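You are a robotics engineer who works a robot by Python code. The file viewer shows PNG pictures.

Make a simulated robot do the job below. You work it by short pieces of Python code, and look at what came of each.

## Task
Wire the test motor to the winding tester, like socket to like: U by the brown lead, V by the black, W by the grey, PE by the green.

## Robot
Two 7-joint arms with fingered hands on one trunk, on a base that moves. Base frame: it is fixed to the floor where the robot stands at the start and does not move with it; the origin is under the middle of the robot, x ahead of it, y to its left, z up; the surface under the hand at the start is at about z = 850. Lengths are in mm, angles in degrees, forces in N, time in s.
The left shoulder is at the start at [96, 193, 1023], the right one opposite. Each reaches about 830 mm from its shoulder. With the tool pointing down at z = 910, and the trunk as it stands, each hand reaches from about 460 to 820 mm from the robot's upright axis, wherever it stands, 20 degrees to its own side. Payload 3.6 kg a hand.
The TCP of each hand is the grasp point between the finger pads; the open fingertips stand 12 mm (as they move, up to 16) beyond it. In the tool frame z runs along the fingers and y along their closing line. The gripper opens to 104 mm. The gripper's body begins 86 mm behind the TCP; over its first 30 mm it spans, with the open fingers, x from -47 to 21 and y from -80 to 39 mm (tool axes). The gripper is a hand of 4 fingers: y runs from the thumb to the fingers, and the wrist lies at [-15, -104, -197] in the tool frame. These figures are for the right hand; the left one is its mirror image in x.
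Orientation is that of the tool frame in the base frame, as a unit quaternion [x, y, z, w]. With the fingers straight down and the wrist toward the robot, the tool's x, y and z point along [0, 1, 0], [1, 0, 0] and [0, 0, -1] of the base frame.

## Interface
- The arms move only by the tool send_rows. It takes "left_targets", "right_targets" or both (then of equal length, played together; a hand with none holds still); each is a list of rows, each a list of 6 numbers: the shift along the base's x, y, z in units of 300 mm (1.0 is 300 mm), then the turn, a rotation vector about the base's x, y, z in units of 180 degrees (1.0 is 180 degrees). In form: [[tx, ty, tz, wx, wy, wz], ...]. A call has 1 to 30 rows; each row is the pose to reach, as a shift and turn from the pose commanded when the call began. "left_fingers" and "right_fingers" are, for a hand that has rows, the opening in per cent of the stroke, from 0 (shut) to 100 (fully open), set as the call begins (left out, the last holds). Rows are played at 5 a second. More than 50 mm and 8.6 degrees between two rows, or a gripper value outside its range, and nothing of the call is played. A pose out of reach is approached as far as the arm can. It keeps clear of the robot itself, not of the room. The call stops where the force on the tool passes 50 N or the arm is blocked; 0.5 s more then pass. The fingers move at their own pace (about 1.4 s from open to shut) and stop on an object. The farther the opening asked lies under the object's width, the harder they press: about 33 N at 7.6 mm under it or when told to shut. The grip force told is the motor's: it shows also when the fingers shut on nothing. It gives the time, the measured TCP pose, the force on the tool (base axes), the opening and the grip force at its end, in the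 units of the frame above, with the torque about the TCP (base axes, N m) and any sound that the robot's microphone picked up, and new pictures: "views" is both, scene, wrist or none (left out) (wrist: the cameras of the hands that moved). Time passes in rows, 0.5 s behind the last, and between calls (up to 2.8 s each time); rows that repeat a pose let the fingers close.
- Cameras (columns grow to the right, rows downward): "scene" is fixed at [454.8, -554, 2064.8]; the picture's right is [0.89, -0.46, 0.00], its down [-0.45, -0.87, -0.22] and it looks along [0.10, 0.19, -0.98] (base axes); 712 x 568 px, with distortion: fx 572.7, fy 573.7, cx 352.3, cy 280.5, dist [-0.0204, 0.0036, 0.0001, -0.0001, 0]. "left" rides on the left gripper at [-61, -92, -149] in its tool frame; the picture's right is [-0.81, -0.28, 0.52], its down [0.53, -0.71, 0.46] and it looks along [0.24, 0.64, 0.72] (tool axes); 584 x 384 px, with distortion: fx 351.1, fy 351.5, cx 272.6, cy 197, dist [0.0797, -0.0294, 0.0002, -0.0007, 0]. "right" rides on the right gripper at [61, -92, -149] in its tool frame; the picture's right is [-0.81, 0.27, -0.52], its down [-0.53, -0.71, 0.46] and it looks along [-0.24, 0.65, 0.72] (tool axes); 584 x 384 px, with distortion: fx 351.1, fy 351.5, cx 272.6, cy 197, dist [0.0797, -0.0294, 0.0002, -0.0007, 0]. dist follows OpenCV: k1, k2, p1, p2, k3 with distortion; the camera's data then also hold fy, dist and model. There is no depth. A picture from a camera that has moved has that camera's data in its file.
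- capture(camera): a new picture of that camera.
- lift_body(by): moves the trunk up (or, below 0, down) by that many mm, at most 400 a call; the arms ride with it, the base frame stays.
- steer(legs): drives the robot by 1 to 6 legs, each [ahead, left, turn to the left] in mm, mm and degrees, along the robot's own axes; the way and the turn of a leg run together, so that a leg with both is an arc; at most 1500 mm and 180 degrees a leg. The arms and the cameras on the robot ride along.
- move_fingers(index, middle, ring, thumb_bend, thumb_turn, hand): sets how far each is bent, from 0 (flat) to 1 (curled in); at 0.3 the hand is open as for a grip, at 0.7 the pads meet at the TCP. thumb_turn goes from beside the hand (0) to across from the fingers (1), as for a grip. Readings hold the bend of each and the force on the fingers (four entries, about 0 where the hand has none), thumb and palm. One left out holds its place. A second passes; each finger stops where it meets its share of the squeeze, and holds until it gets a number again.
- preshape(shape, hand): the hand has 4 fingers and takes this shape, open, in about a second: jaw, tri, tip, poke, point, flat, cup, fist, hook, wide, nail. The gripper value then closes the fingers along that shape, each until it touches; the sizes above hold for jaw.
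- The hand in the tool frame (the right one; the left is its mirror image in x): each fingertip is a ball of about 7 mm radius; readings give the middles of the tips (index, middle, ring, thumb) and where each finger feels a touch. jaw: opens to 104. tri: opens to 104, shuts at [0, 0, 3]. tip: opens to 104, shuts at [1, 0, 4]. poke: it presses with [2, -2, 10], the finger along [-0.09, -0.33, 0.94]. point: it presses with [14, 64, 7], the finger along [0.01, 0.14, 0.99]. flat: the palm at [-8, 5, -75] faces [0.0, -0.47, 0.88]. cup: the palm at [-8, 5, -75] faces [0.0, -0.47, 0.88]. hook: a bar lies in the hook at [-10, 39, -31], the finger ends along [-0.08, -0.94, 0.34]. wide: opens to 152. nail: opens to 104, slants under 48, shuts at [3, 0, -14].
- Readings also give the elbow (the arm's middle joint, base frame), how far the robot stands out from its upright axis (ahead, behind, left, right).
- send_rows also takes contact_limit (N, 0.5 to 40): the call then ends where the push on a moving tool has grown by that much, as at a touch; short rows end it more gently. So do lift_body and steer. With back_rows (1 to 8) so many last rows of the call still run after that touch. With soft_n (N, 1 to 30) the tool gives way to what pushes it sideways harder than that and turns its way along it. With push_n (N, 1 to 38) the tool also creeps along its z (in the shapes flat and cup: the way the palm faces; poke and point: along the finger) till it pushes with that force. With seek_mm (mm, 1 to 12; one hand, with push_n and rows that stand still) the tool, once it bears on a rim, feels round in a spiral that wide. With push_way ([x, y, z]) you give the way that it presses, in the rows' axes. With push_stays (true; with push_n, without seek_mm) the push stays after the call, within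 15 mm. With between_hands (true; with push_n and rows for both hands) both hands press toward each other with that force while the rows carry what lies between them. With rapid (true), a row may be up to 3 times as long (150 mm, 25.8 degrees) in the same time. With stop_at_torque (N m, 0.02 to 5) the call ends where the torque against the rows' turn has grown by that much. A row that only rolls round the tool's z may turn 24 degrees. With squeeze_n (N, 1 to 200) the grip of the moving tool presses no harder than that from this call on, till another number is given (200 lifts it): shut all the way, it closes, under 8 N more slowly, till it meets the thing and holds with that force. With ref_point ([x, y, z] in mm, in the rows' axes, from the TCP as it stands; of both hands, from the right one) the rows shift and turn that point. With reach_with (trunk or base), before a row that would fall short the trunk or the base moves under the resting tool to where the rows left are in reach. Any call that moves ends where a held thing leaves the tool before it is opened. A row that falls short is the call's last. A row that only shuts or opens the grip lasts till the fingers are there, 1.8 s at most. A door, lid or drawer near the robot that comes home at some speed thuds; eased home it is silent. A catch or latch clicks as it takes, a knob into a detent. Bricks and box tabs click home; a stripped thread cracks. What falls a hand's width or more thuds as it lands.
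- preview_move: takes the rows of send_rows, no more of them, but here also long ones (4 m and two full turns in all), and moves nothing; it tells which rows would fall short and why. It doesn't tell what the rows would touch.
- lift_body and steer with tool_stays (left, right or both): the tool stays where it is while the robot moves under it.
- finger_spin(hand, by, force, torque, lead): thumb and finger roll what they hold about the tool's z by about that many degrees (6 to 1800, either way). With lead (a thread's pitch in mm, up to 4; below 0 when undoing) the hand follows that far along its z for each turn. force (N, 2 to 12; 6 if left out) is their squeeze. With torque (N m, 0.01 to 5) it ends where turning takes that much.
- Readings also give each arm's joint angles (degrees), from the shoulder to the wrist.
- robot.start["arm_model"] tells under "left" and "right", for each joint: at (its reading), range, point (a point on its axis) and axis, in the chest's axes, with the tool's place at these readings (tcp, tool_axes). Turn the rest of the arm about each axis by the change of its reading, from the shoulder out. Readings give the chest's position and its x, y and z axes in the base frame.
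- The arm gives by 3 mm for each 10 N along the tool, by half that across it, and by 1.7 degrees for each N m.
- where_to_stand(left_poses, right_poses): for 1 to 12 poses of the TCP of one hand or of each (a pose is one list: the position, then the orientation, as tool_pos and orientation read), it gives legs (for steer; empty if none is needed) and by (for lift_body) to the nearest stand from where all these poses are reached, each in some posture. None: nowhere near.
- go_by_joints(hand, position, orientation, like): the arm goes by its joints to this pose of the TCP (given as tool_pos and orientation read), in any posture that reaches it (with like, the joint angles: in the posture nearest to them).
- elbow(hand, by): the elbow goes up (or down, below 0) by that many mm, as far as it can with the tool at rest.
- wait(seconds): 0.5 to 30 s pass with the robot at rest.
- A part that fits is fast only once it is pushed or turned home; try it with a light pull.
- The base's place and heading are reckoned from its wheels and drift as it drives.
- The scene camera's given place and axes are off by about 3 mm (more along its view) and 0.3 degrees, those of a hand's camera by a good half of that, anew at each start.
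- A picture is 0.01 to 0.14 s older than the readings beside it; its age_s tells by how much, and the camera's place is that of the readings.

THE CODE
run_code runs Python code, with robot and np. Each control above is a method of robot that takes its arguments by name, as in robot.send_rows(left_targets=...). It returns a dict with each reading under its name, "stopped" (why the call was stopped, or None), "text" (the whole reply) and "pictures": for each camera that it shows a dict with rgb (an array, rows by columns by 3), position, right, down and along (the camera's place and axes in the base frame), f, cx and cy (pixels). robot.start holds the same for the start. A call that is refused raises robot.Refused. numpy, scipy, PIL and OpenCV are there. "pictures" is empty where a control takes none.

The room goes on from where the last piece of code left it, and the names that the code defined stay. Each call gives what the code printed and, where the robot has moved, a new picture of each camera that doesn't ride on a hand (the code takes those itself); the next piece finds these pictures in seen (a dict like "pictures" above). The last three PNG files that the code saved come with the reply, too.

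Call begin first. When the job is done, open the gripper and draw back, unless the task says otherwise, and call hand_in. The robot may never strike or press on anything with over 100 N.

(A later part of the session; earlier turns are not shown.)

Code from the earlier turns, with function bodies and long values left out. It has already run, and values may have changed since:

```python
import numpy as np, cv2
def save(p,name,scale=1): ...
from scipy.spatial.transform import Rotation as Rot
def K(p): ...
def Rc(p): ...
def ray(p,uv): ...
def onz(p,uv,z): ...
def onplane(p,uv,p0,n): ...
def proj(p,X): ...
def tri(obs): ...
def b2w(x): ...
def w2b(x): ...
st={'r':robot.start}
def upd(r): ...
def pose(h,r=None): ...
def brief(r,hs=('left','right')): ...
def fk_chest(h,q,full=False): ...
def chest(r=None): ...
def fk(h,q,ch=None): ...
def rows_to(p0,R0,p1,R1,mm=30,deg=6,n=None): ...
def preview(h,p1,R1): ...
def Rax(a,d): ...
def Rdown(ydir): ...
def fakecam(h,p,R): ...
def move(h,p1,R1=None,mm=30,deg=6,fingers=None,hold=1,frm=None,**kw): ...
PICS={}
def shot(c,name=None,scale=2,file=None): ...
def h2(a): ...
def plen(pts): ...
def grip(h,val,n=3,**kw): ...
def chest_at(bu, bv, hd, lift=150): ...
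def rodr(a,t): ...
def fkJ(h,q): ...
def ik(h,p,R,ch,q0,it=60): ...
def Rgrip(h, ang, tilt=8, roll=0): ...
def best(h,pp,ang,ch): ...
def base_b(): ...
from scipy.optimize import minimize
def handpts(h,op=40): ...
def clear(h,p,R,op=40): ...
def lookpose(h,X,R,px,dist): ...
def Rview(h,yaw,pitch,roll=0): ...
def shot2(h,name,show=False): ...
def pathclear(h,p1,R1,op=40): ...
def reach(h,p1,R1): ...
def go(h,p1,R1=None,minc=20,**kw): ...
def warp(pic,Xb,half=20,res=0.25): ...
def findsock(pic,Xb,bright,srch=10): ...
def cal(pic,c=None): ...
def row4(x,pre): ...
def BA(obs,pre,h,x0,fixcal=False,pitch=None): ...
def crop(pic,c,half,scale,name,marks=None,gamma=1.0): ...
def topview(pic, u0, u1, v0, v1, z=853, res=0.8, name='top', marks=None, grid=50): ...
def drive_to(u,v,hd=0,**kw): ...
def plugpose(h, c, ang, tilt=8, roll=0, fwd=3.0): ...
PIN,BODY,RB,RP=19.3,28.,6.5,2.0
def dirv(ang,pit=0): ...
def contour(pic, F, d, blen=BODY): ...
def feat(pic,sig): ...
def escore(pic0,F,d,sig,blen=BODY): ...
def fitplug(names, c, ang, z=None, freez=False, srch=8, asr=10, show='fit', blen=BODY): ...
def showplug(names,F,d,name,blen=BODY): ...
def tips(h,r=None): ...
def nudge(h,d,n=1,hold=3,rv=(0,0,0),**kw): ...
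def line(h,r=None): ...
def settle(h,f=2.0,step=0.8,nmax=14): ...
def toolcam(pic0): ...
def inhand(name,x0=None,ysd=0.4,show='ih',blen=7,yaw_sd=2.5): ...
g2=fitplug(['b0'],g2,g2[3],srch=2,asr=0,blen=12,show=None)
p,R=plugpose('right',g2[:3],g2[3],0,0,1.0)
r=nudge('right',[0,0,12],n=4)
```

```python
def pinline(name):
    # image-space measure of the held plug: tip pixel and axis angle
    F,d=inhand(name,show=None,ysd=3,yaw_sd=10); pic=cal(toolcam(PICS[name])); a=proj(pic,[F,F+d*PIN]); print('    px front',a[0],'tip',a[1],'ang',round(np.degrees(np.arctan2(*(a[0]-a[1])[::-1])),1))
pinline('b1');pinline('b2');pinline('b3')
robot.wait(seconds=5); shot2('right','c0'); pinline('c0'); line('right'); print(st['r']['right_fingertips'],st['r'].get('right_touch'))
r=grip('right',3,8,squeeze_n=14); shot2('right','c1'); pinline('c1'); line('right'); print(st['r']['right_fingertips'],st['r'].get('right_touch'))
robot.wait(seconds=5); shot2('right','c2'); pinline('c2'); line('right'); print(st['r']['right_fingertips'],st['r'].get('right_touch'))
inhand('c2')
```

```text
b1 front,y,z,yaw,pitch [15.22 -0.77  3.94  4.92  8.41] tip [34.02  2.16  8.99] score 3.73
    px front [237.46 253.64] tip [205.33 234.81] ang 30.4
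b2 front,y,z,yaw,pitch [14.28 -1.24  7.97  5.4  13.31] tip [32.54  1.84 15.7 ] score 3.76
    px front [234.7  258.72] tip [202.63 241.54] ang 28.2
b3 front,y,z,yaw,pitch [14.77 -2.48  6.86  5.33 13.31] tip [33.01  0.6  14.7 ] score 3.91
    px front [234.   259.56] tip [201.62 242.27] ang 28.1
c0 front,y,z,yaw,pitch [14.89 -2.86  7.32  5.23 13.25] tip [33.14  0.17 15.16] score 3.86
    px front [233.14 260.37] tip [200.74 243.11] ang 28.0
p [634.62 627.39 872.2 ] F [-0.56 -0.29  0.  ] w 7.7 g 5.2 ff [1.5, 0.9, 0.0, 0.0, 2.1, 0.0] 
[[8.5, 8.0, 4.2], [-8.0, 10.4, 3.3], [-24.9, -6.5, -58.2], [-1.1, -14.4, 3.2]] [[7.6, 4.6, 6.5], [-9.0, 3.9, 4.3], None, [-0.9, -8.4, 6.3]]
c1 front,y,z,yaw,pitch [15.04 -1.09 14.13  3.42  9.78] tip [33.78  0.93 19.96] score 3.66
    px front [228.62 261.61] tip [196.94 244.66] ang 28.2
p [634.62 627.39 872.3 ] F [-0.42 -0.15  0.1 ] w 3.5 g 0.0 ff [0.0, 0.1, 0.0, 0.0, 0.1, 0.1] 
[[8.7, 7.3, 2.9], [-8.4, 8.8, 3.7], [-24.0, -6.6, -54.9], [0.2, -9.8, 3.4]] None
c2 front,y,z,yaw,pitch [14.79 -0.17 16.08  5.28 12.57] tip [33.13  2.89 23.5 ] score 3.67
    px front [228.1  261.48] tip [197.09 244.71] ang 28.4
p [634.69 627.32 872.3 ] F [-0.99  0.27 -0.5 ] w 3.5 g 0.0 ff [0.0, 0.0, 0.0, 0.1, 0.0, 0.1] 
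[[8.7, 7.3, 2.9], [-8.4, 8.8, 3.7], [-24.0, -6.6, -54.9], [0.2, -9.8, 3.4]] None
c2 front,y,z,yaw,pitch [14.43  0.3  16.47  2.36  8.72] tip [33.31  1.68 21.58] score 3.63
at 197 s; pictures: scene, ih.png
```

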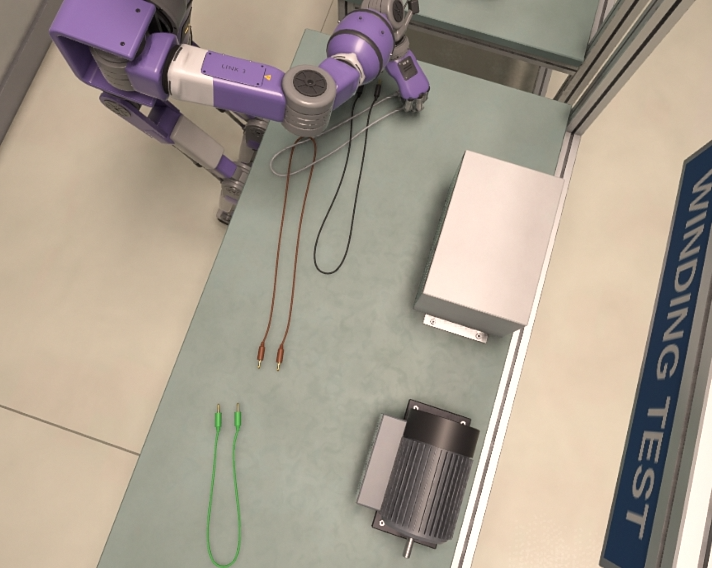

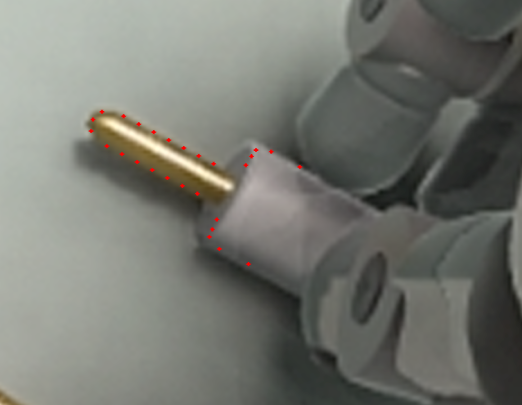

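```python
nudge('right',[0,0,50],n=4,hold=0)
r=upd(robot.preshape(shape='nail',hand='right'))
r=grip('right',23,8,squeeze_n=200); line('right'); print(r['right_fingertips'])
shot2('right','d0',True); g2=fitplug(['d0'],g2,g2[3],srch=6,asr=5,blen=10)
```

```text
p [635.54 627.75 921.6 ] F [0.42 0.57 0.5 ] w 23.8 g 0.0 ff [0.0, 0.0, 0.1, 0.0, 0.1, 0.0] 
[[2.3, 19.5, -12.9], [-8.8, -3.7, -46.5], [-24.0, -6.6, -54.9], [2.1, -19.1, -14.3]]
plug [635.54 629.77 857.    55.02] score 3.57
at 203 s; pictures: scene, d0.png, fit.png
```

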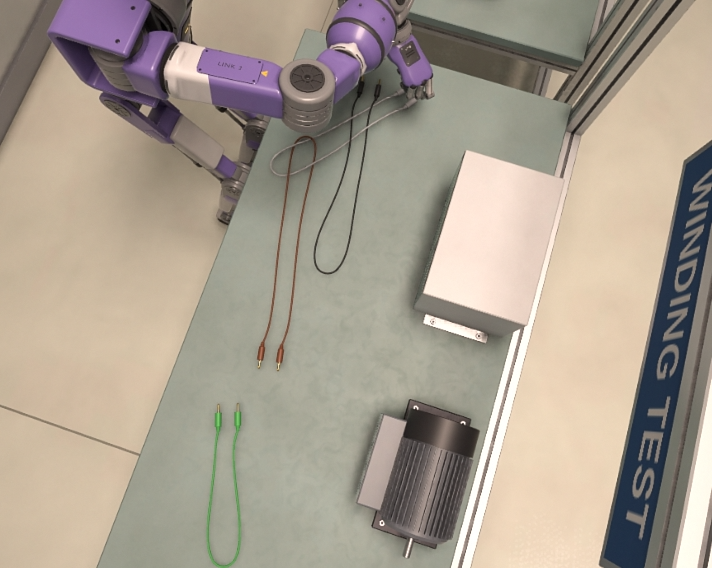

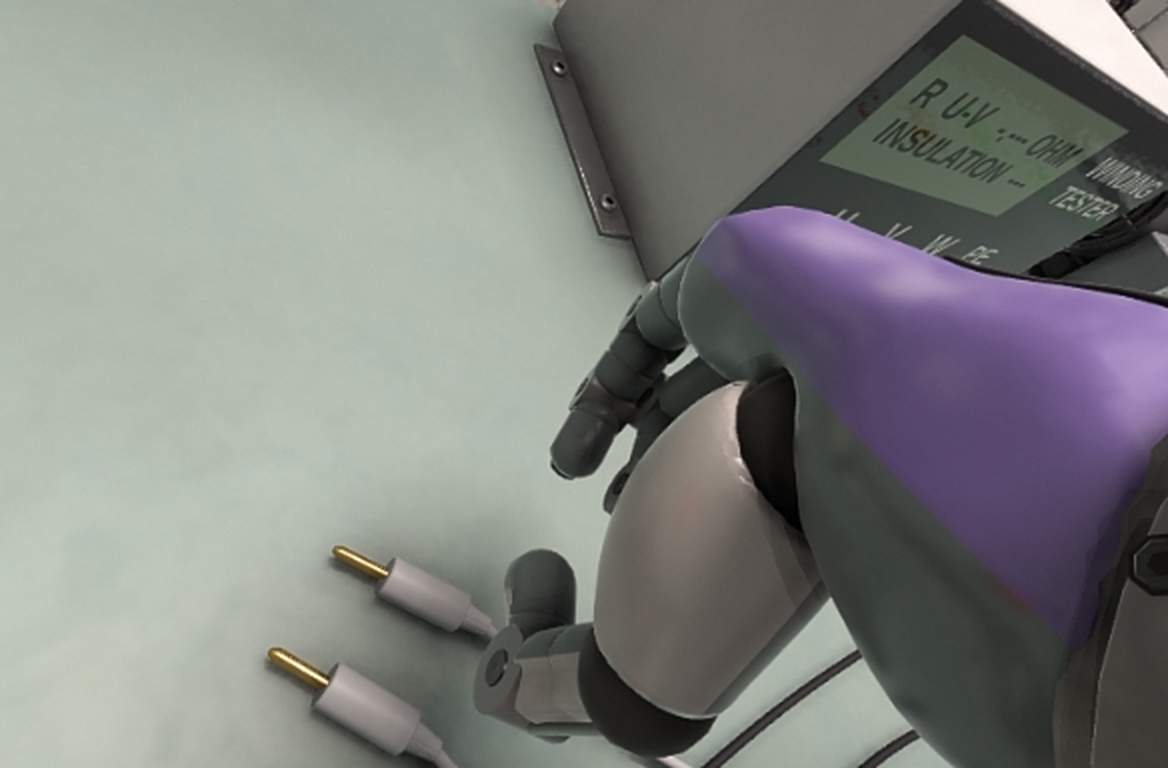

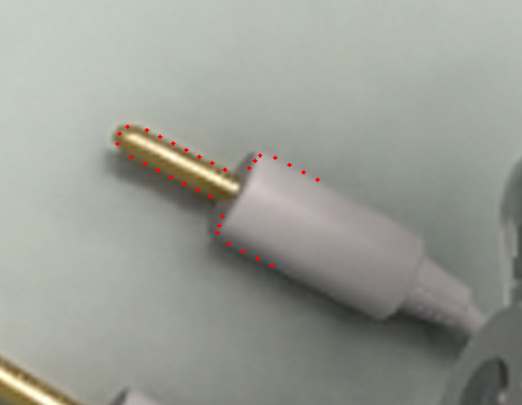

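```python
def nailpose(h,c,ang,tilt=0,roll=0,fwd=0.):
    R=Rgrip(h,ang,tilt,roll); s=1 if h=='right' else -1
    return b2w(c)-dirv(ang)*fwd-R@np.array([2.4*s,0,-13.]),R
r=grip('right',19,5)
p,R=nailpose('right',g2[:3],g2[3],fwd=2)
move('right',p+[0,0,20],R,hold=2); shot2('right','d1'); g2=fitplug(['d1'],g2,g2[3],srch=2,asr=0,blen=14,show=None)
p,R=nailpose('right',g2[:3],g2[3],fwd=2)
move('right',p+[0,0,9],R,hold=2); line('right')
r=settle('right',2.0,step=1.2); line('right'); print(tips('right')[:,2],r.get('right_touch'),r['right_fingertips'])
shot2('right','d2',True)
```

```text
plug [635.63 629.54 857.    54.83] score 3.58
p [632.72 626.88 852.7 ] F [-1.27 -0.01  0.6 ] w 19.7 g 0.2 ff [0.0, 0.1, 0.2, 0.0, 0.0, 0.0] 
p [632.57 627.73 851.8 ] F [ 0.85 -0.42  4.5 ] w 19.2 g 0.1 ff [0.0, 0.0, 0.0, 0.0, 4.6, 0.1] 
[865.94 898.29 906.67 867.07] [None, None, None, [1.7, -34.0, -11.9]] [[2.9, 17.1, -14.2], [-8.8, -3.7, -46.5], [-24.0, -6.6, -54.9], [2.7, -17.8, -15.2]]
at 208 s; pictures: scene, d2.png
```

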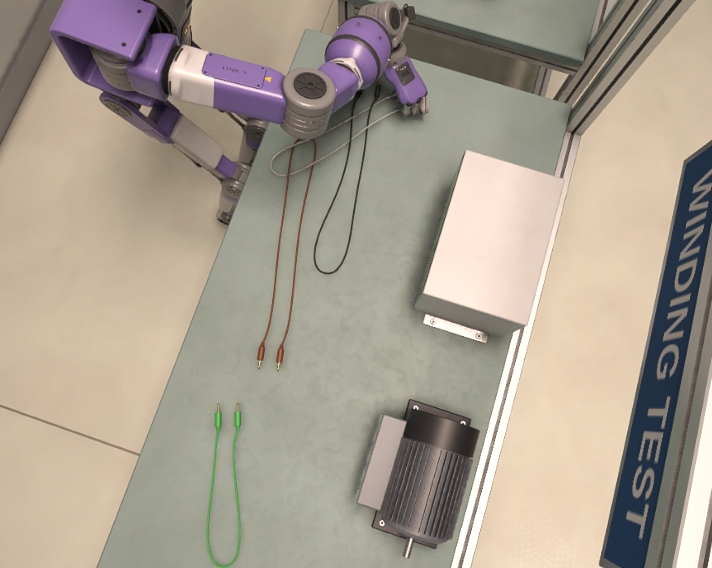

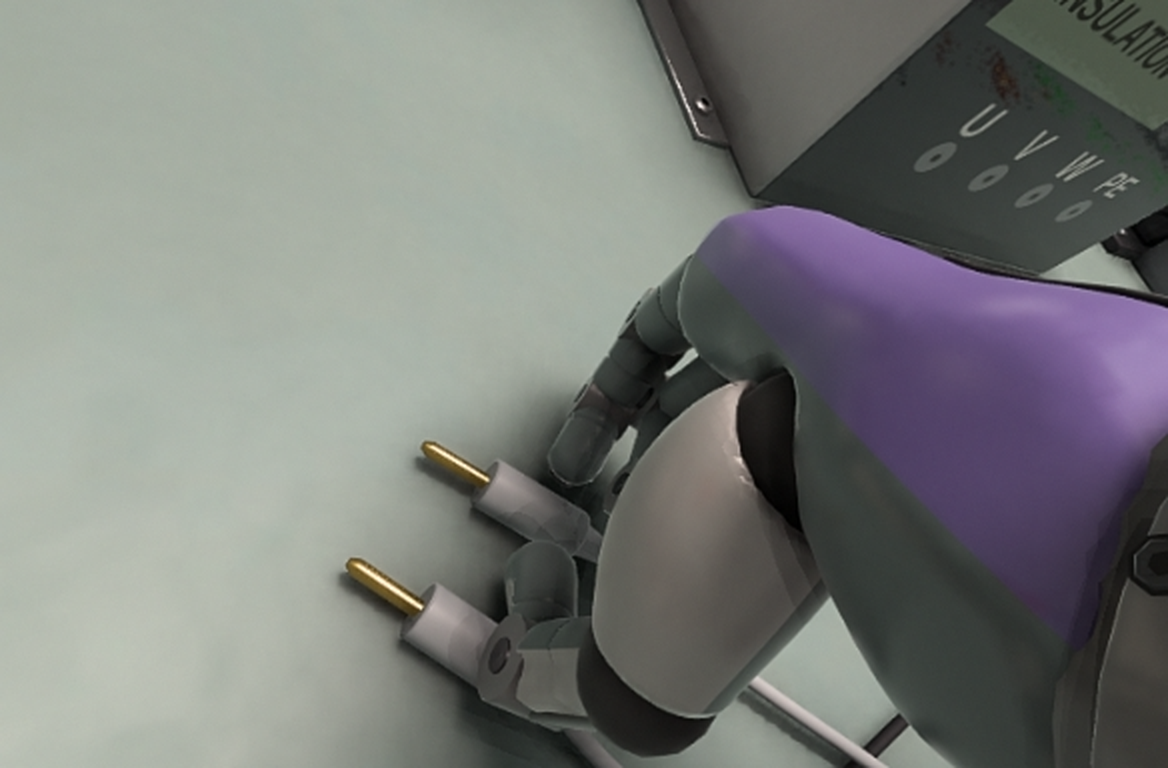

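```python
yb=w2b(pose('right')[1][:,1])
nudge('right',[0,0,2],hold=0)
r=nudge('right',yb*12+[0,0,-3],n=4,hold=1); line('right')
r=nudge('right',yb*16+[0,0,-2],n=4,hold=1); line('right')
r=nudge('right',-yb*4+[0,0,15],n=3,hold=2)
shot2('right','d3',True); g2=fitplug(['d3'],g2[:2]+yb[:2]*24,g2[3]-5,srch=6,asr=15,blen=14)
```

```text
p [641.76 619.68 850.2 ] F [-0.63 -0.5   2.6 ] w 19.6 g 0.0 ff [0.1, 0.1, 0.0, 0.0, 1.9, 0.0] 
p [654.83 612.58 846.9 ] F [ 0.78 -0.06 -0.2 ] w 19.4 g 0.0 ff [0.0, 0.0, 0.1, 0.1, 0.1, 0.0] 
plug [647.6  616.01 857.    42.48] score 3.58
at 213 s; pictures: scene, d3.png, fit.png
```

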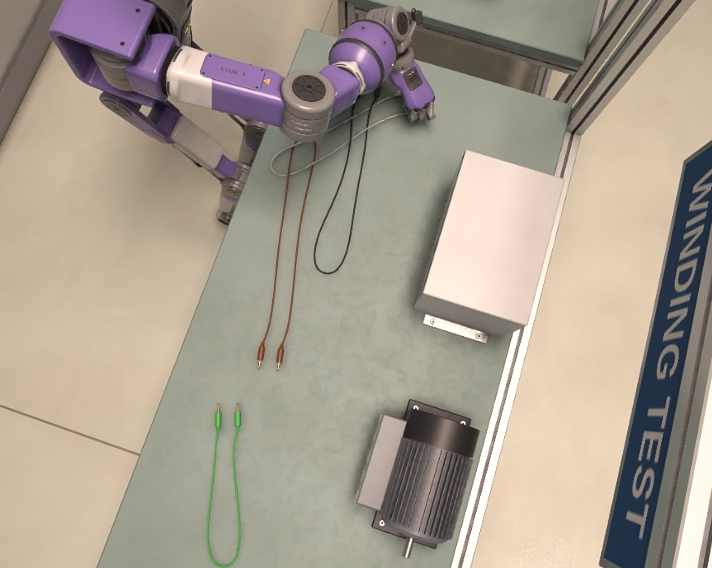

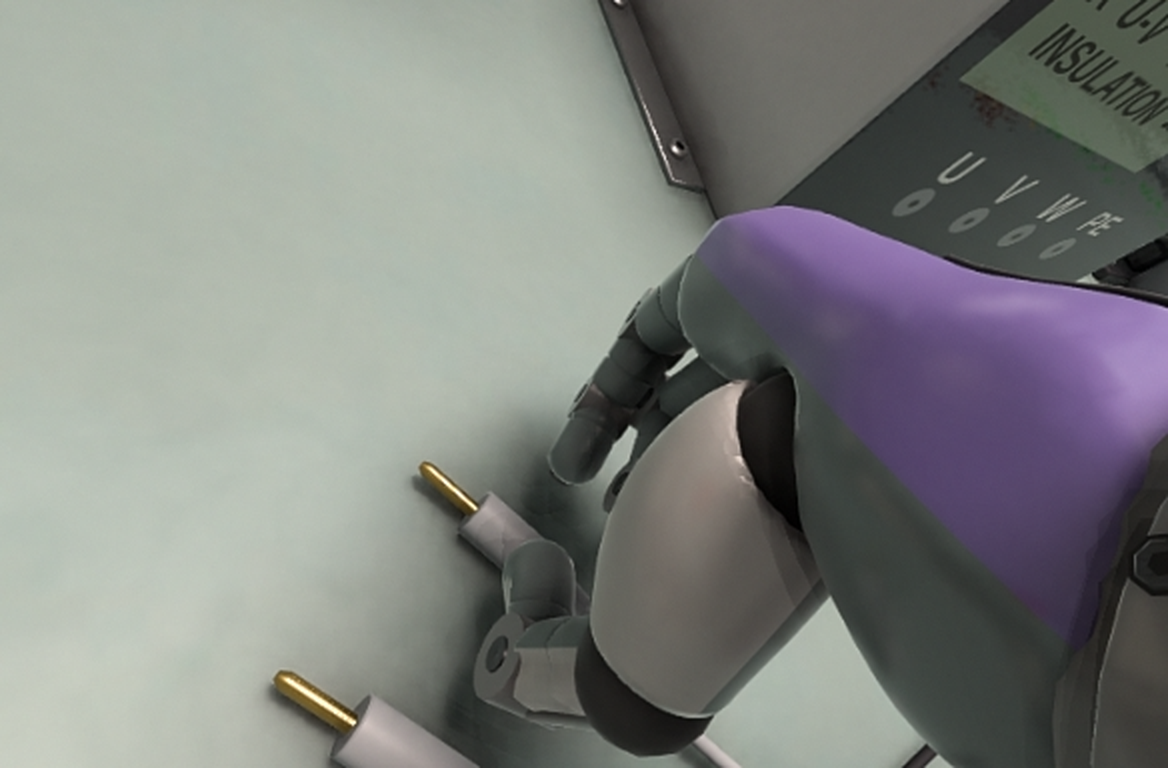

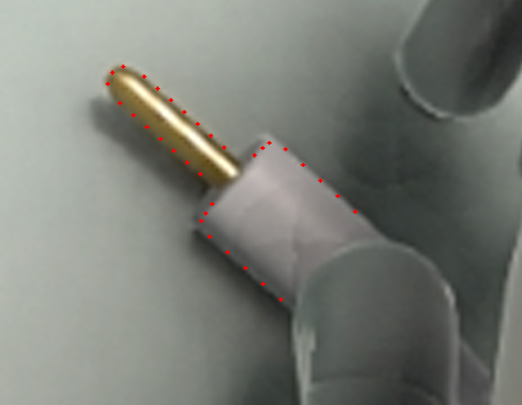

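```python
p,R=nailpose('right',g2[:3],g2[3],fwd=2)
move('right',p+[0,0,12],R,hold=2); shot2('right','d1'); g2=fitplug(['d1'],g2,g2[3],srch=2,asr=0,blen=14,show=None)
p,R=nailpose('right',g2[:3],g2[3],fwd=2)
move('right',p+[0,0,4],R,hold=2); line('right')
r=settle('right',2.0,step=1.0); line('right'); print(tips('right')[:,2],r.get('right_touch'),r['right_fingertips'])
shot2('right','d2')
r=grip('right',0,10,squeeze_n=5,push_n=3); line('right'); print(r['right_fingertips'],r.get('right_touch'))
shot2('right','d4',True)
r=nudge('right',[0,0,16],n=2); line('right'); print(r['right_fingertips'],r.get('right_touch'))
shot2('right','d5',True)
```

```text
plug [647.91 617.48 857.    42.11] score 3.6
p [645.84 613.98 847.7 ] F [ 0.5  -0.21 -0.1 ] w 19.4 g 0.0 ff [0.0, 0.0, 0.1, 0.0, 0.0, 0.0] 
p [645.41 614.97 843.8 ] F [-0.35 -0.22  3.  ] w 19.6 g 0.2 ff [2.1, 0.0, 0.0, 0.0, 0.6, 0.1] 
[857.97 890.31 898.71 858.33] [[5.2, 12.6, -6.5], None, None, [1.3, -17.1, -6.9]] [[2.9, 17.1, -14.2], [-8.8, -3.7, -46.5], [-24.0, -6.6, -54.9], [3.2, -17.6, -14.5]]
p [645.48 614.62 842.8 ] F [0.56 0.43 2.1 ] w 9.4 g 5.2 ff [6.4, 0.1, 0.2, 0.1, 4.2, 0.0] 
[[3.8, 10.7, -14.1], [-8.3, -3.4, -57.0], [-25.1, -4.5, -63.4], [1.5, -11.9, -15.1]] [[4.2, 9.2, -10.7], None, None, [3.4, -7.3, -14.4]]
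p [645.9  615.19 855.8 ] F [ 0.28  0.   -1.  ] w 9.1 g 5.2 ff [3.7, 0.1, 0.0, 0.0, 3.6, 0.0] 
[[3.8, 10.7, -14.1], [-8.3, -3.4, -57.0], [-25.1, -4.5, -63.4], [1.5, -11.9, -15.1]] [[2.8, 5.7, -14.2], None, None, [2.9, -7.0, -13.7]]
at 224 s; pictures: scene, d4.png, d5.png
```

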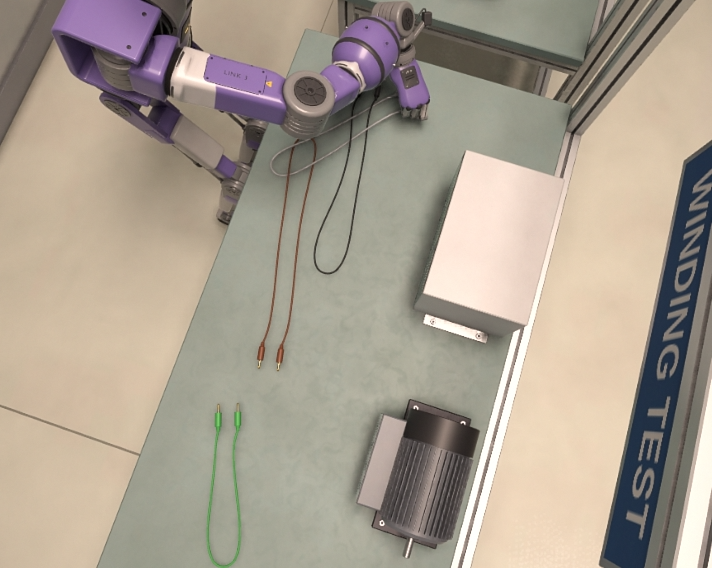

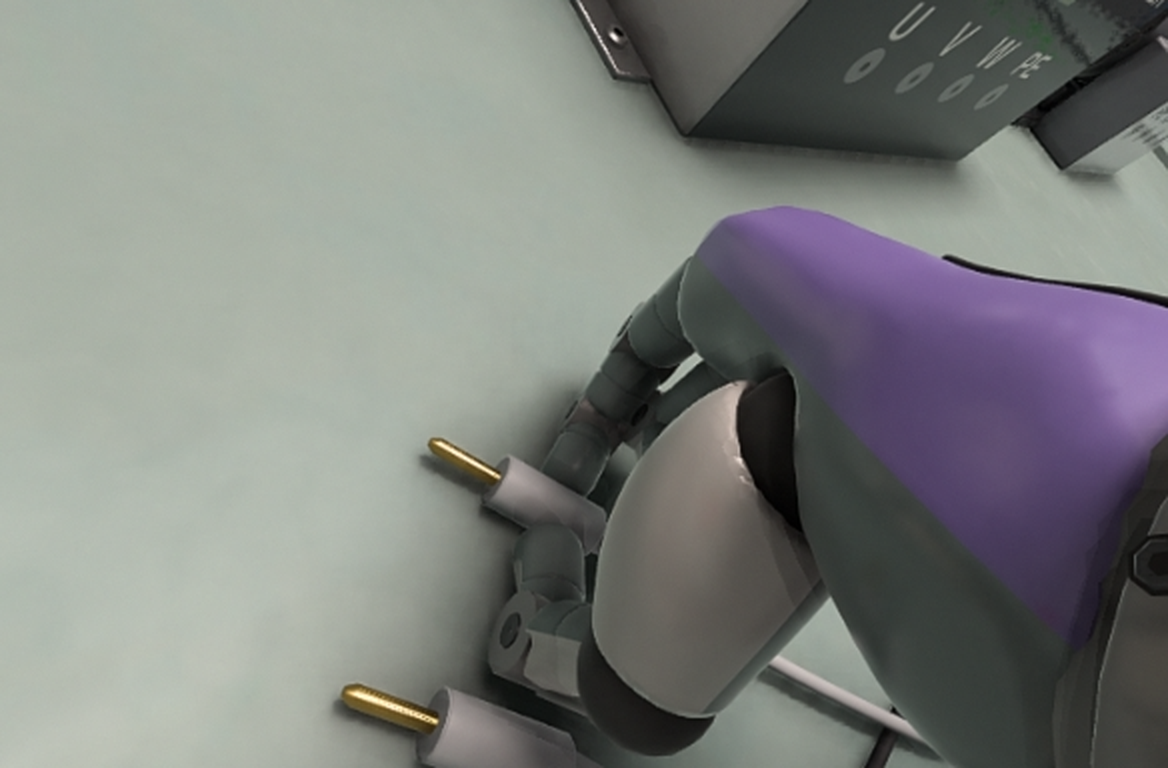

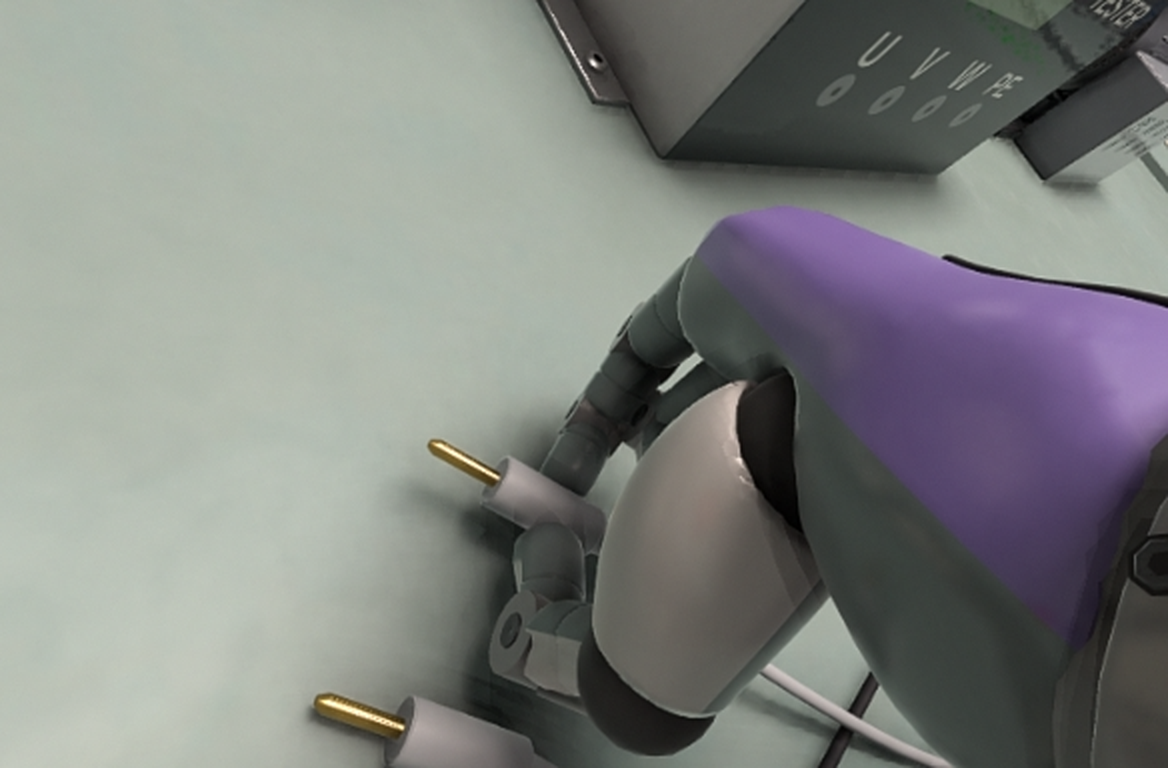

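```python
def inhand(name,y0=-0.5,ysd=0.4,show='ih',blen=9,yaw_sd=2.5,zr=(-19,-8),fr=(12,27),pr=(-12,-6,0,6,12),quiet=False):
    pic=toolcam(PICS[name]); h=pic['hand']; s=1 if h=='right' else -1; PICS['_t']=pic
    def unpack(x):
        d=np.array([s*np.cos(np.radians(x[4]))*np.cos(np.radians(x[3])),np.sin(np.radians(x[3]))*np.cos(np.radians(x[4])),np.sin(np.radians(x[4]))])
        return np.array([s*2.7,x[1],x[2]])+d*x[0],d
    def cost(x,sig):
        F,d=unpack(x); return -escore(pic,F,d,sig,blen)+0.02*((x[1]-y0)/ysd)**2+0.02*(x[3]/yaw_sd)**2
    cand=sorted([(cost([f,y0,z,0,pt],1.2),f,y0,z,0,pt) for f in np.arange(*fr,1.5) for z in np.arange(*zr,1.5) for pt in pr])
    bb=None
    for cd in cand[:4]:
        x=np.array(cd[1:])
        for sig,stp in ((1.0,1.0),(0.5,0.4)):
            o=minimize(cost,x,args=(sig,),method='Nelder-Mead',options=dict(initial_simplex=np.vstack([x,x+np.diag([stp,.3*stp,stp,2*stp,3*stp])]),xatol=.02,fatol=1e-4)); x=o.x
        if bb is None or o.fun<bb[0]: bb=(o.fun,x)
    F,d=unpack(bb[1]); a=proj(cal(pic),[F,F+d*PIN])
    if not quiet: print(name,'front,y,z,yaw,pitch',bb[1],'tip',F+d*PIN,'sc',round(-bb[0],2),'px',a.ravel(),'ang',round(np.degrees(np.arctan2(*(a[0]-a[1])[::-1])),1))
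    if show: showplug(['_t'],F,d,show,blen)
    return F,d
def chk(n,h='right'):
    shot2(h,n); inhand(n); line(h); print('    ',st['r'][h+'_fingertips'][0],st['r'][h+'_fingertips'][3],st['r'].get(h+'_touch'))
inhand('d2');inhand('d4');inhand('d5')
robot.wait(seconds=8); chk('e0')
r=grip('right',0,8,squeeze_n=10); chk('e1')
robot.wait(seconds=8); chk('e2')
```

```text
d2 front,y,z,yaw,pitch [ 14.83  -0.53 -14.97   1.95   2.67] tip [ 36.77   0.63 -13.38] sc 3.68 px [251.85 237.31 217.31 216.15] ang 31.5
d4 front,y,z,yaw,pitch [ 14.53  -0.52 -12.57   1.12   3.98] tip [ 36.44   0.14 -10.22] sc 3.54 px [249.57 240.11 214.8  220.1 ] ang 29.9
d5 front,y,z,yaw,pitch [ 14.26  -0.7  -12.52   1.3    4.93] tip [36.13  0.06 -9.63] sc 3.71 px [249.71 240.84 214.8  221.07] ang 29.5
e0 front,y,z,yaw,pitch [ 15.43  -0.6  -11.15  -3.11  -3.52] tip [ 37.31  -2.49 -13.28] sc 3.7 px [247.76 240.76 213.68 220.7 ] ang 30.5
p [645.83 615.26 855.6 ] F [0.78 0.22 0.4 ] w 7.7 g 4.9 ff [4.4, 0.1, 0.0, 0.0, 4.2, 0.0] 
     [3.5, 10.3, -12.1] [1.5, -11.9, -15.1] [[3.0, 5.5, -13.8], None, None, [2.4, -6.4, -12.9]]
e1 front,y,z,yaw,pitch [ 16.09  -0.5  -11.06  -5.45  -3.54] tip [ 37.86  -3.85 -13.25] sc 3.76 px [246.28 241.12 211.47 222.38] ang 28.3
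p [645.83 615.26 855.6 ] F [-0.14 -0.    0.3 ] w 7.4 g 9.8 ff [9.0, 0.1, 0.0, 0.1, 8.8, 0.0] 
     [5.1, 10.1, -13.0] [2.9, -12.2, -15.2] [[4.1, 4.6, -13.6], None, None, [2.6, -8.3, -13.8]]
e2 front,y,z,yaw,pitch [ 15.75  -0.55 -10.9   -2.64  -4.41] tip [ 37.61  -2.16 -13.6 ] sc 3.71 px [247.36 240.15 213.67 219.56] ang 31.4
p [645.83 615.26 855.6 ] F [ 0.71 -0.28  1.1 ] w 7.0 g 10.1 ff [8.4, 0.0, 0.0, 0.0, 8.1, 0.1] 
     [3.1, 9.6, -13.6] [2.9, -12.2, -15.2] [[2.5, 5.4, -13.5], None, None, [3.6, -6.5, -14.0]]
at 243 s; pictures: scene, ih.png
```

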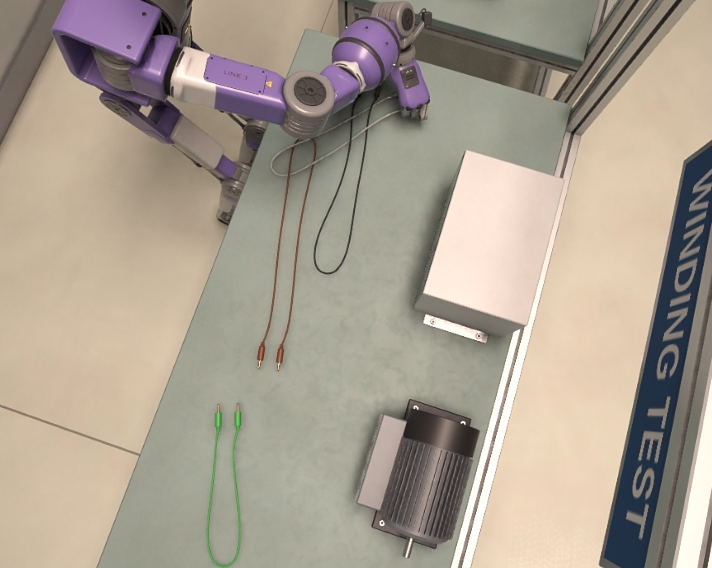

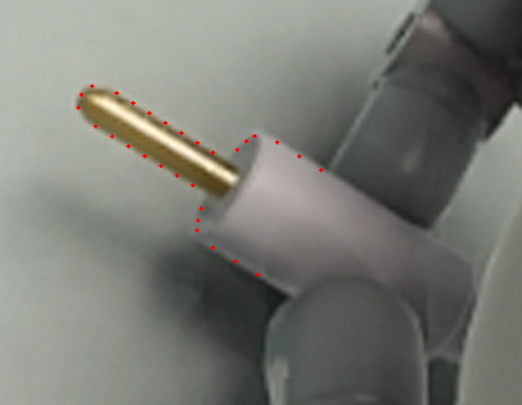

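```python
r=grip('right',0,8,squeeze_n=16); chk('e3')
robot.wait(seconds=10); chk('e4')
if st['r']['right_width']>4:
    r=grip('right',0,8,squeeze_n=24); chk('e5')
    robot.wait(seconds=10); chk('e6')
```

```text
e3 front,y,z,yaw,pitch [ 16.41  -0.51 -10.78  -1.45  -5.22] tip [ 38.25  -1.41 -14.03] sc 3.9 px [246.63 238.77 213.49 217.23] ang 33.0
p [645.83 615.26 855.6 ] F [ 0.14 -0.14  0.1 ] w 5.7 g 16.5 ff [15.1, 0.0, 0.0, 0.0, 14.8, 0.0] 
     [4.4, 8.4, -13.1] [4.2, -12.2, -14.5] [[3.1, 5.2, -12.8], None, None, [4.5, -6.9, -14.4]]
e4 front,y,z,yaw,pitch [15.58 -0.44 -9.97 -3.49 -2.34] tip [ 37.49  -2.56 -11.4 ] sc 3.71 px [246.08 241.64 211.67 222.29] ang 29.3
p [645.83 615.26 855.6 ] F [ 0.71 -0.84 -0.1 ] w 6.5 g 16.5 ff [14.9, 0.0, 0.0, 0.0, 14.9, 0.1] 
     [4.2, 9.4, -13.8] [2.9, -12.0, -14.4] [[3.0, 4.8, -13.4], None, None, [3.6, -7.3, -14.4]]
e5 front,y,z,yaw,pitch [ 14.49  -0.66 -10.72   0.68   4.3 ] tip [36.39 -0.26 -8.19] sc 3.81 px [247.61 242.03 212.85 222.54] ang 29.3
p [645.83 615.26 855.6 ] F [ 0.06  0.78 -0.3 ] w 6.3 g 23.9 ff [21.6, 0.1, 0.0, 0.0, 21.3, 0.0] 
     [4.2, 9.4, -13.8] [2.9, -12.0, -14.4] [[2.4, 5.3, -12.6], None, None, [3.2, -7.2, -13.3]]
e6 front,y,z,yaw,pitch [ 14.35  -0.64 -10.88   0.86   4.66] tip [36.24 -0.13 -8.15] sc 3.73 px [247.98 242.   213.2  222.53] ang 29.2
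p [645.83 615.26 855.6 ] F [ 0.07 -0.07  0.2 ] w 6.2 g 23.4 ff [21.3, 0.0, 0.0, 0.0, 21.1, 0.0] 
     [4.2, 9.4, -13.8] [2.9, -12.0, -14.4] [[3.1, 4.6, -12.9], None, None, [3.4, -6.7, -14.3]]
at 269 s; pictures: scene, ih.png
```

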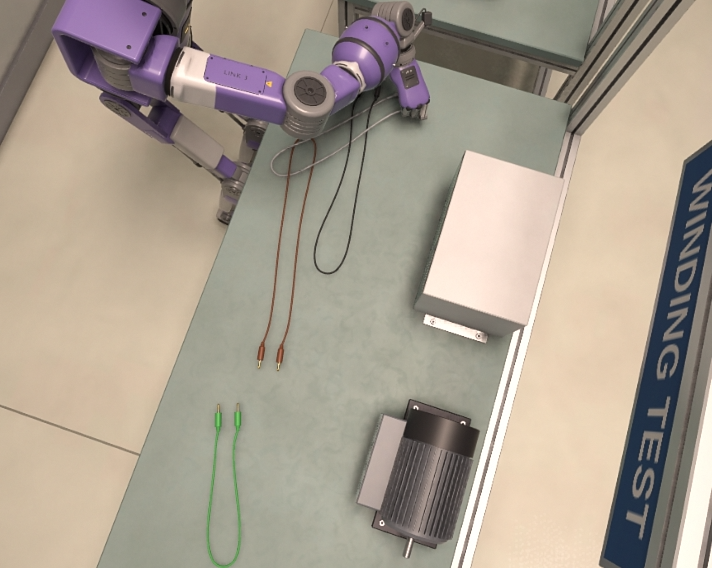

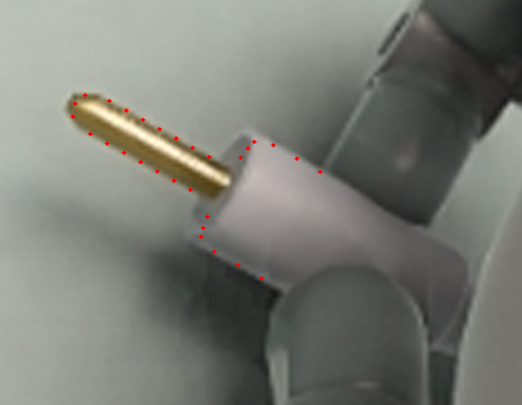

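```python
def path(h,wps,mm=18,deg=5,hold=1,check=True,**kw):
    # wps: list of (p,R); played in calls of at most 30 rows
    seq=[];pa,Ra=pose(h)
    for pb,Rb in wps:
        rv=Rot.from_matrix(Rb@Ra.T).as_rotvec(); n=int(max(1,np.ceil(np.linalg.norm(pb-pa)/mm),np.ceil(np.degrees(np.linalg.norm(rv))/deg)))
        seq+=[(pa+(pb-pa)*k/n,Rot.from_rotvec(rv*k/n).as_matrix()@Ra) for k in range(1,n+1)]; pa,Ra=pb,Rb
    seq+=[seq[-1]]*hold; p0,R0=pose(h)
    for i in range(0,len(seq),30):
        rows=[[float(x) for x in np.r_[(p-p0)/300,Rot.from_matrix(R@R0.T).as_rotvec()/np.pi]] for p,R in seq[i:i+30]]
        if check:
            t=robot.preview_move(**{h+'_targets':rows})['text']
            if 'every row is in reach' not in t: print('NOT MOVED from row',i,t); return None
        r=upd(robot.send_rows(**{h+'_targets':rows},**kw)); p0,R0=seq[i:i+30][-1]
        if r['stopped']: print('STOP',r['stopped']); return r
    e=w2b(pose(h)[0]-p0)
    if np.linalg.norm(e)>3: print('!! err',e)
    return r
def NP(h,u,v,z,ang,**k): return nailpose(h,[u,v,z],ang,**k)
def scene_top(u0=300,u1=850,v0=-100,v1=780,res=1.0,**k):
    p=robot.capture(camera='scene')['pictures']['scene']; topview(p,u0,u1,v0,v1,res=res,**k); return p
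r=grip('right',0,2,squeeze_n=15)
H='right'
r=path(H,[NP(H,645,610,890,40),NP(H,665,530,892,0),NP(H,635,420,892,-45),NP(H,575,335,885,-78)])
line(H); brief(st['r'],[H]); shot2(H,'f0',True); scene_top();
```

```text
p [573.74 335.87 872.9 ] F [-0.43  0.7   0.5 ] w 5.3 g 14.9 ff [15.1, 0.1, 0.0, 0.0, 14.9, 0.0] 
t 275.3 stopped None base [479.1, 316.1, -45.7] chest [511.9, 283.5, 1210.1]
  right uvz [573.74 335.87 872.9 ] F [-0.43  0.7   0.5 ] w 5.3 g 14.9 q [113.4, 32.7, -113.1, 73.3, -67.6, 100.0, 25.9] elb [ 450.08  228.02 1181.1 ]
at 276 s; pictures: scene, f0.png, top.png
```

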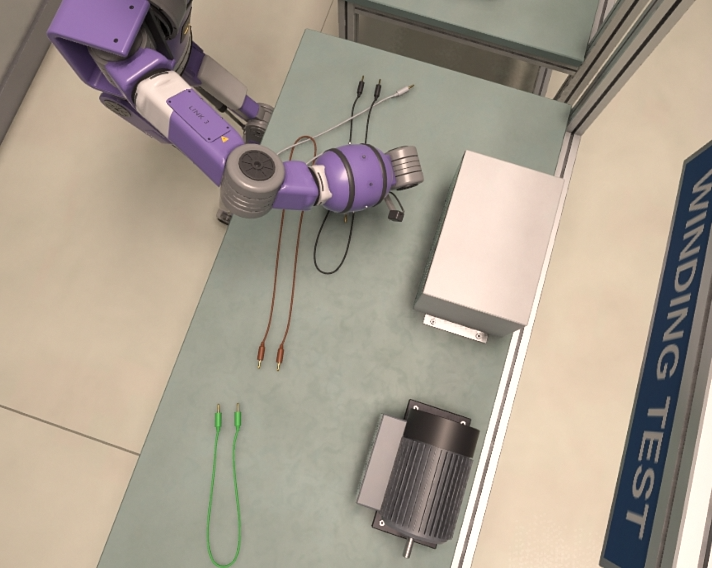

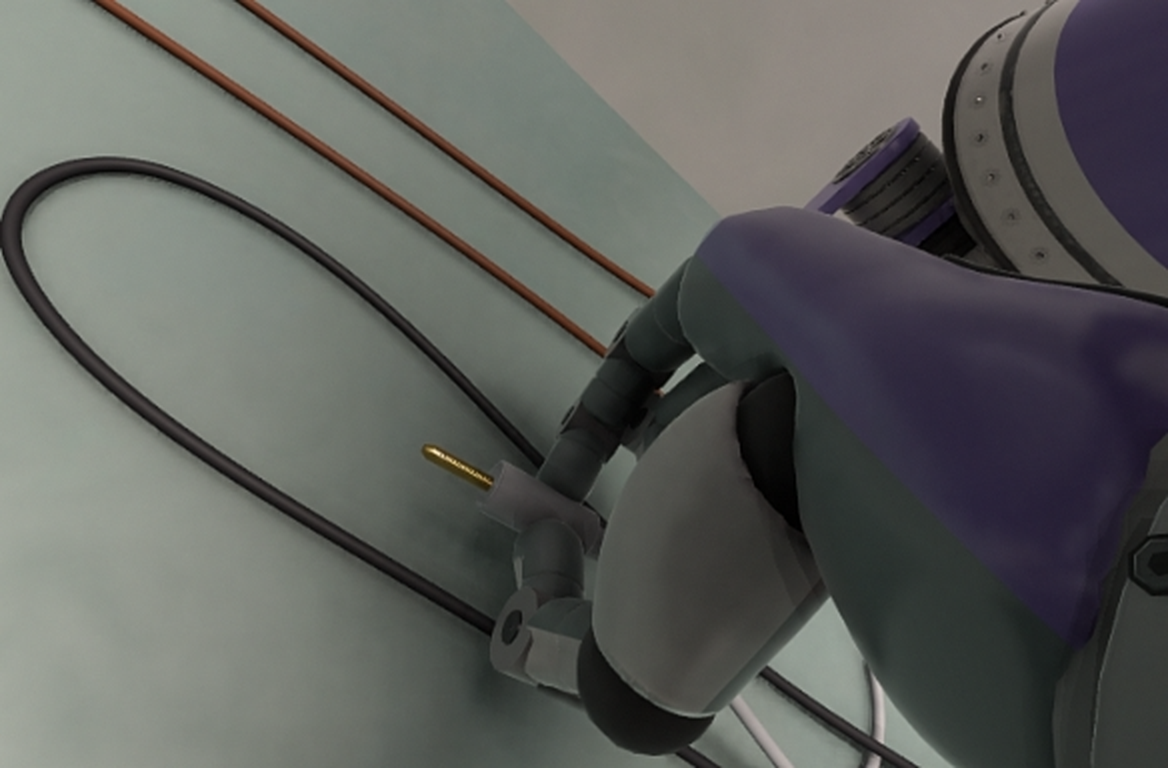

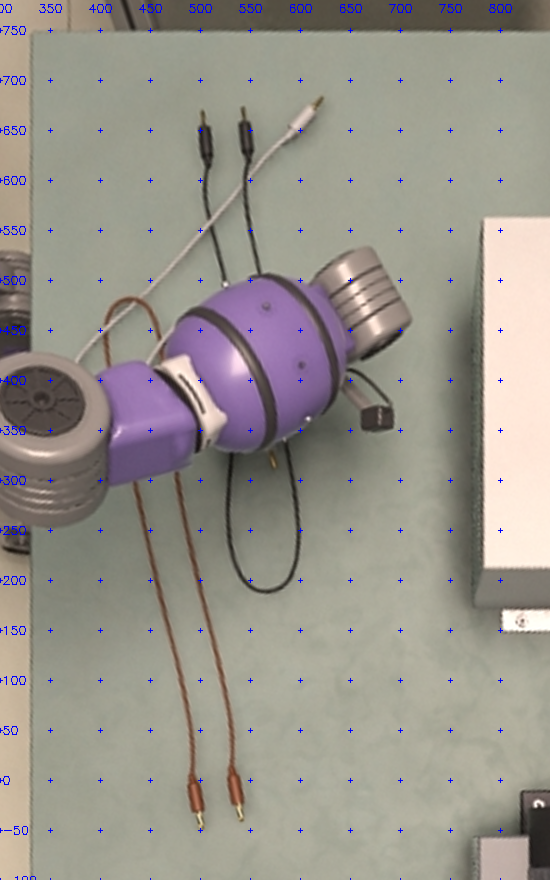

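```python
def putdown(h,u,v,ang,op=19):
    r=path(h,[NP(h,u,v,866,ang)],mm=10)
    if r is None: return
    r=nudge(h,[0,0,-4],hold=1); r=settle(h,1.2,step=1.2,nmax=6); line(h)
    nudge(h,[0,0,1.0],hold=0)
    r=grip(h,op,7); line(h)
    r=nudge(h,[0,0,50],n=5,hold=1); return r
putdown(H,560,292,-85)
shot2(H,'f1',True)
path(H,[NP(H,560,400,960,-30),NP(H,540,560,930,60),NP(H,552,600,905,97)],mm=30,deg=7)
shot2(H,'f2',True); brief(st['r'],[H]); scene_top();
```

```text
p [560.1  294.03 846.1 ] F [ 0.57 -0.28  1.3 ] w 5.4 g 15.3 ff [15.2, 0.1, 0.0, 0.1, 15.3, 0.0] 
p [560.1  294.03 846.2 ] F [ 0.71 -0.14  0.5 ] w 19.6 g 0.0 ff [0.0, 0.0, 0.0, 0.0, 0.0, 0.0] 
NOT MOVED from row 0 right hand would fall short: row 27, 28 (row 27: joint 5, 7 at its end (1 is at the shoulder); short by 2.0 mm and 37.0 degrees; another posture of the arm reaches the last pose; with reach_with the robot looks for a place from which the rows are in reach)
right fingertips at the last pose, as now bent (base frame): [[829.0, 16.0, 905.0], [804.0, 20.0, 938.0], [792.0, 10.0, 947.0], [801.0, 38.0, 905.0]]
t 286.3 stopped None base [479.1, 316.1, -45.7] chest [512.4, 283.7, 1210.0]
  right uvz [559.25 294.17 895.5 ] F [0.07 0.5  0.4 ] w 19.8 g 0.1 q [115.7, 41.8, -111.9, 78.5, -66.8, 101.1, 29.3] elb [ 427.26  185.67 1194.5 ]
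at 286 s; pictures: scene, f1.png, f2.png, top.png
```

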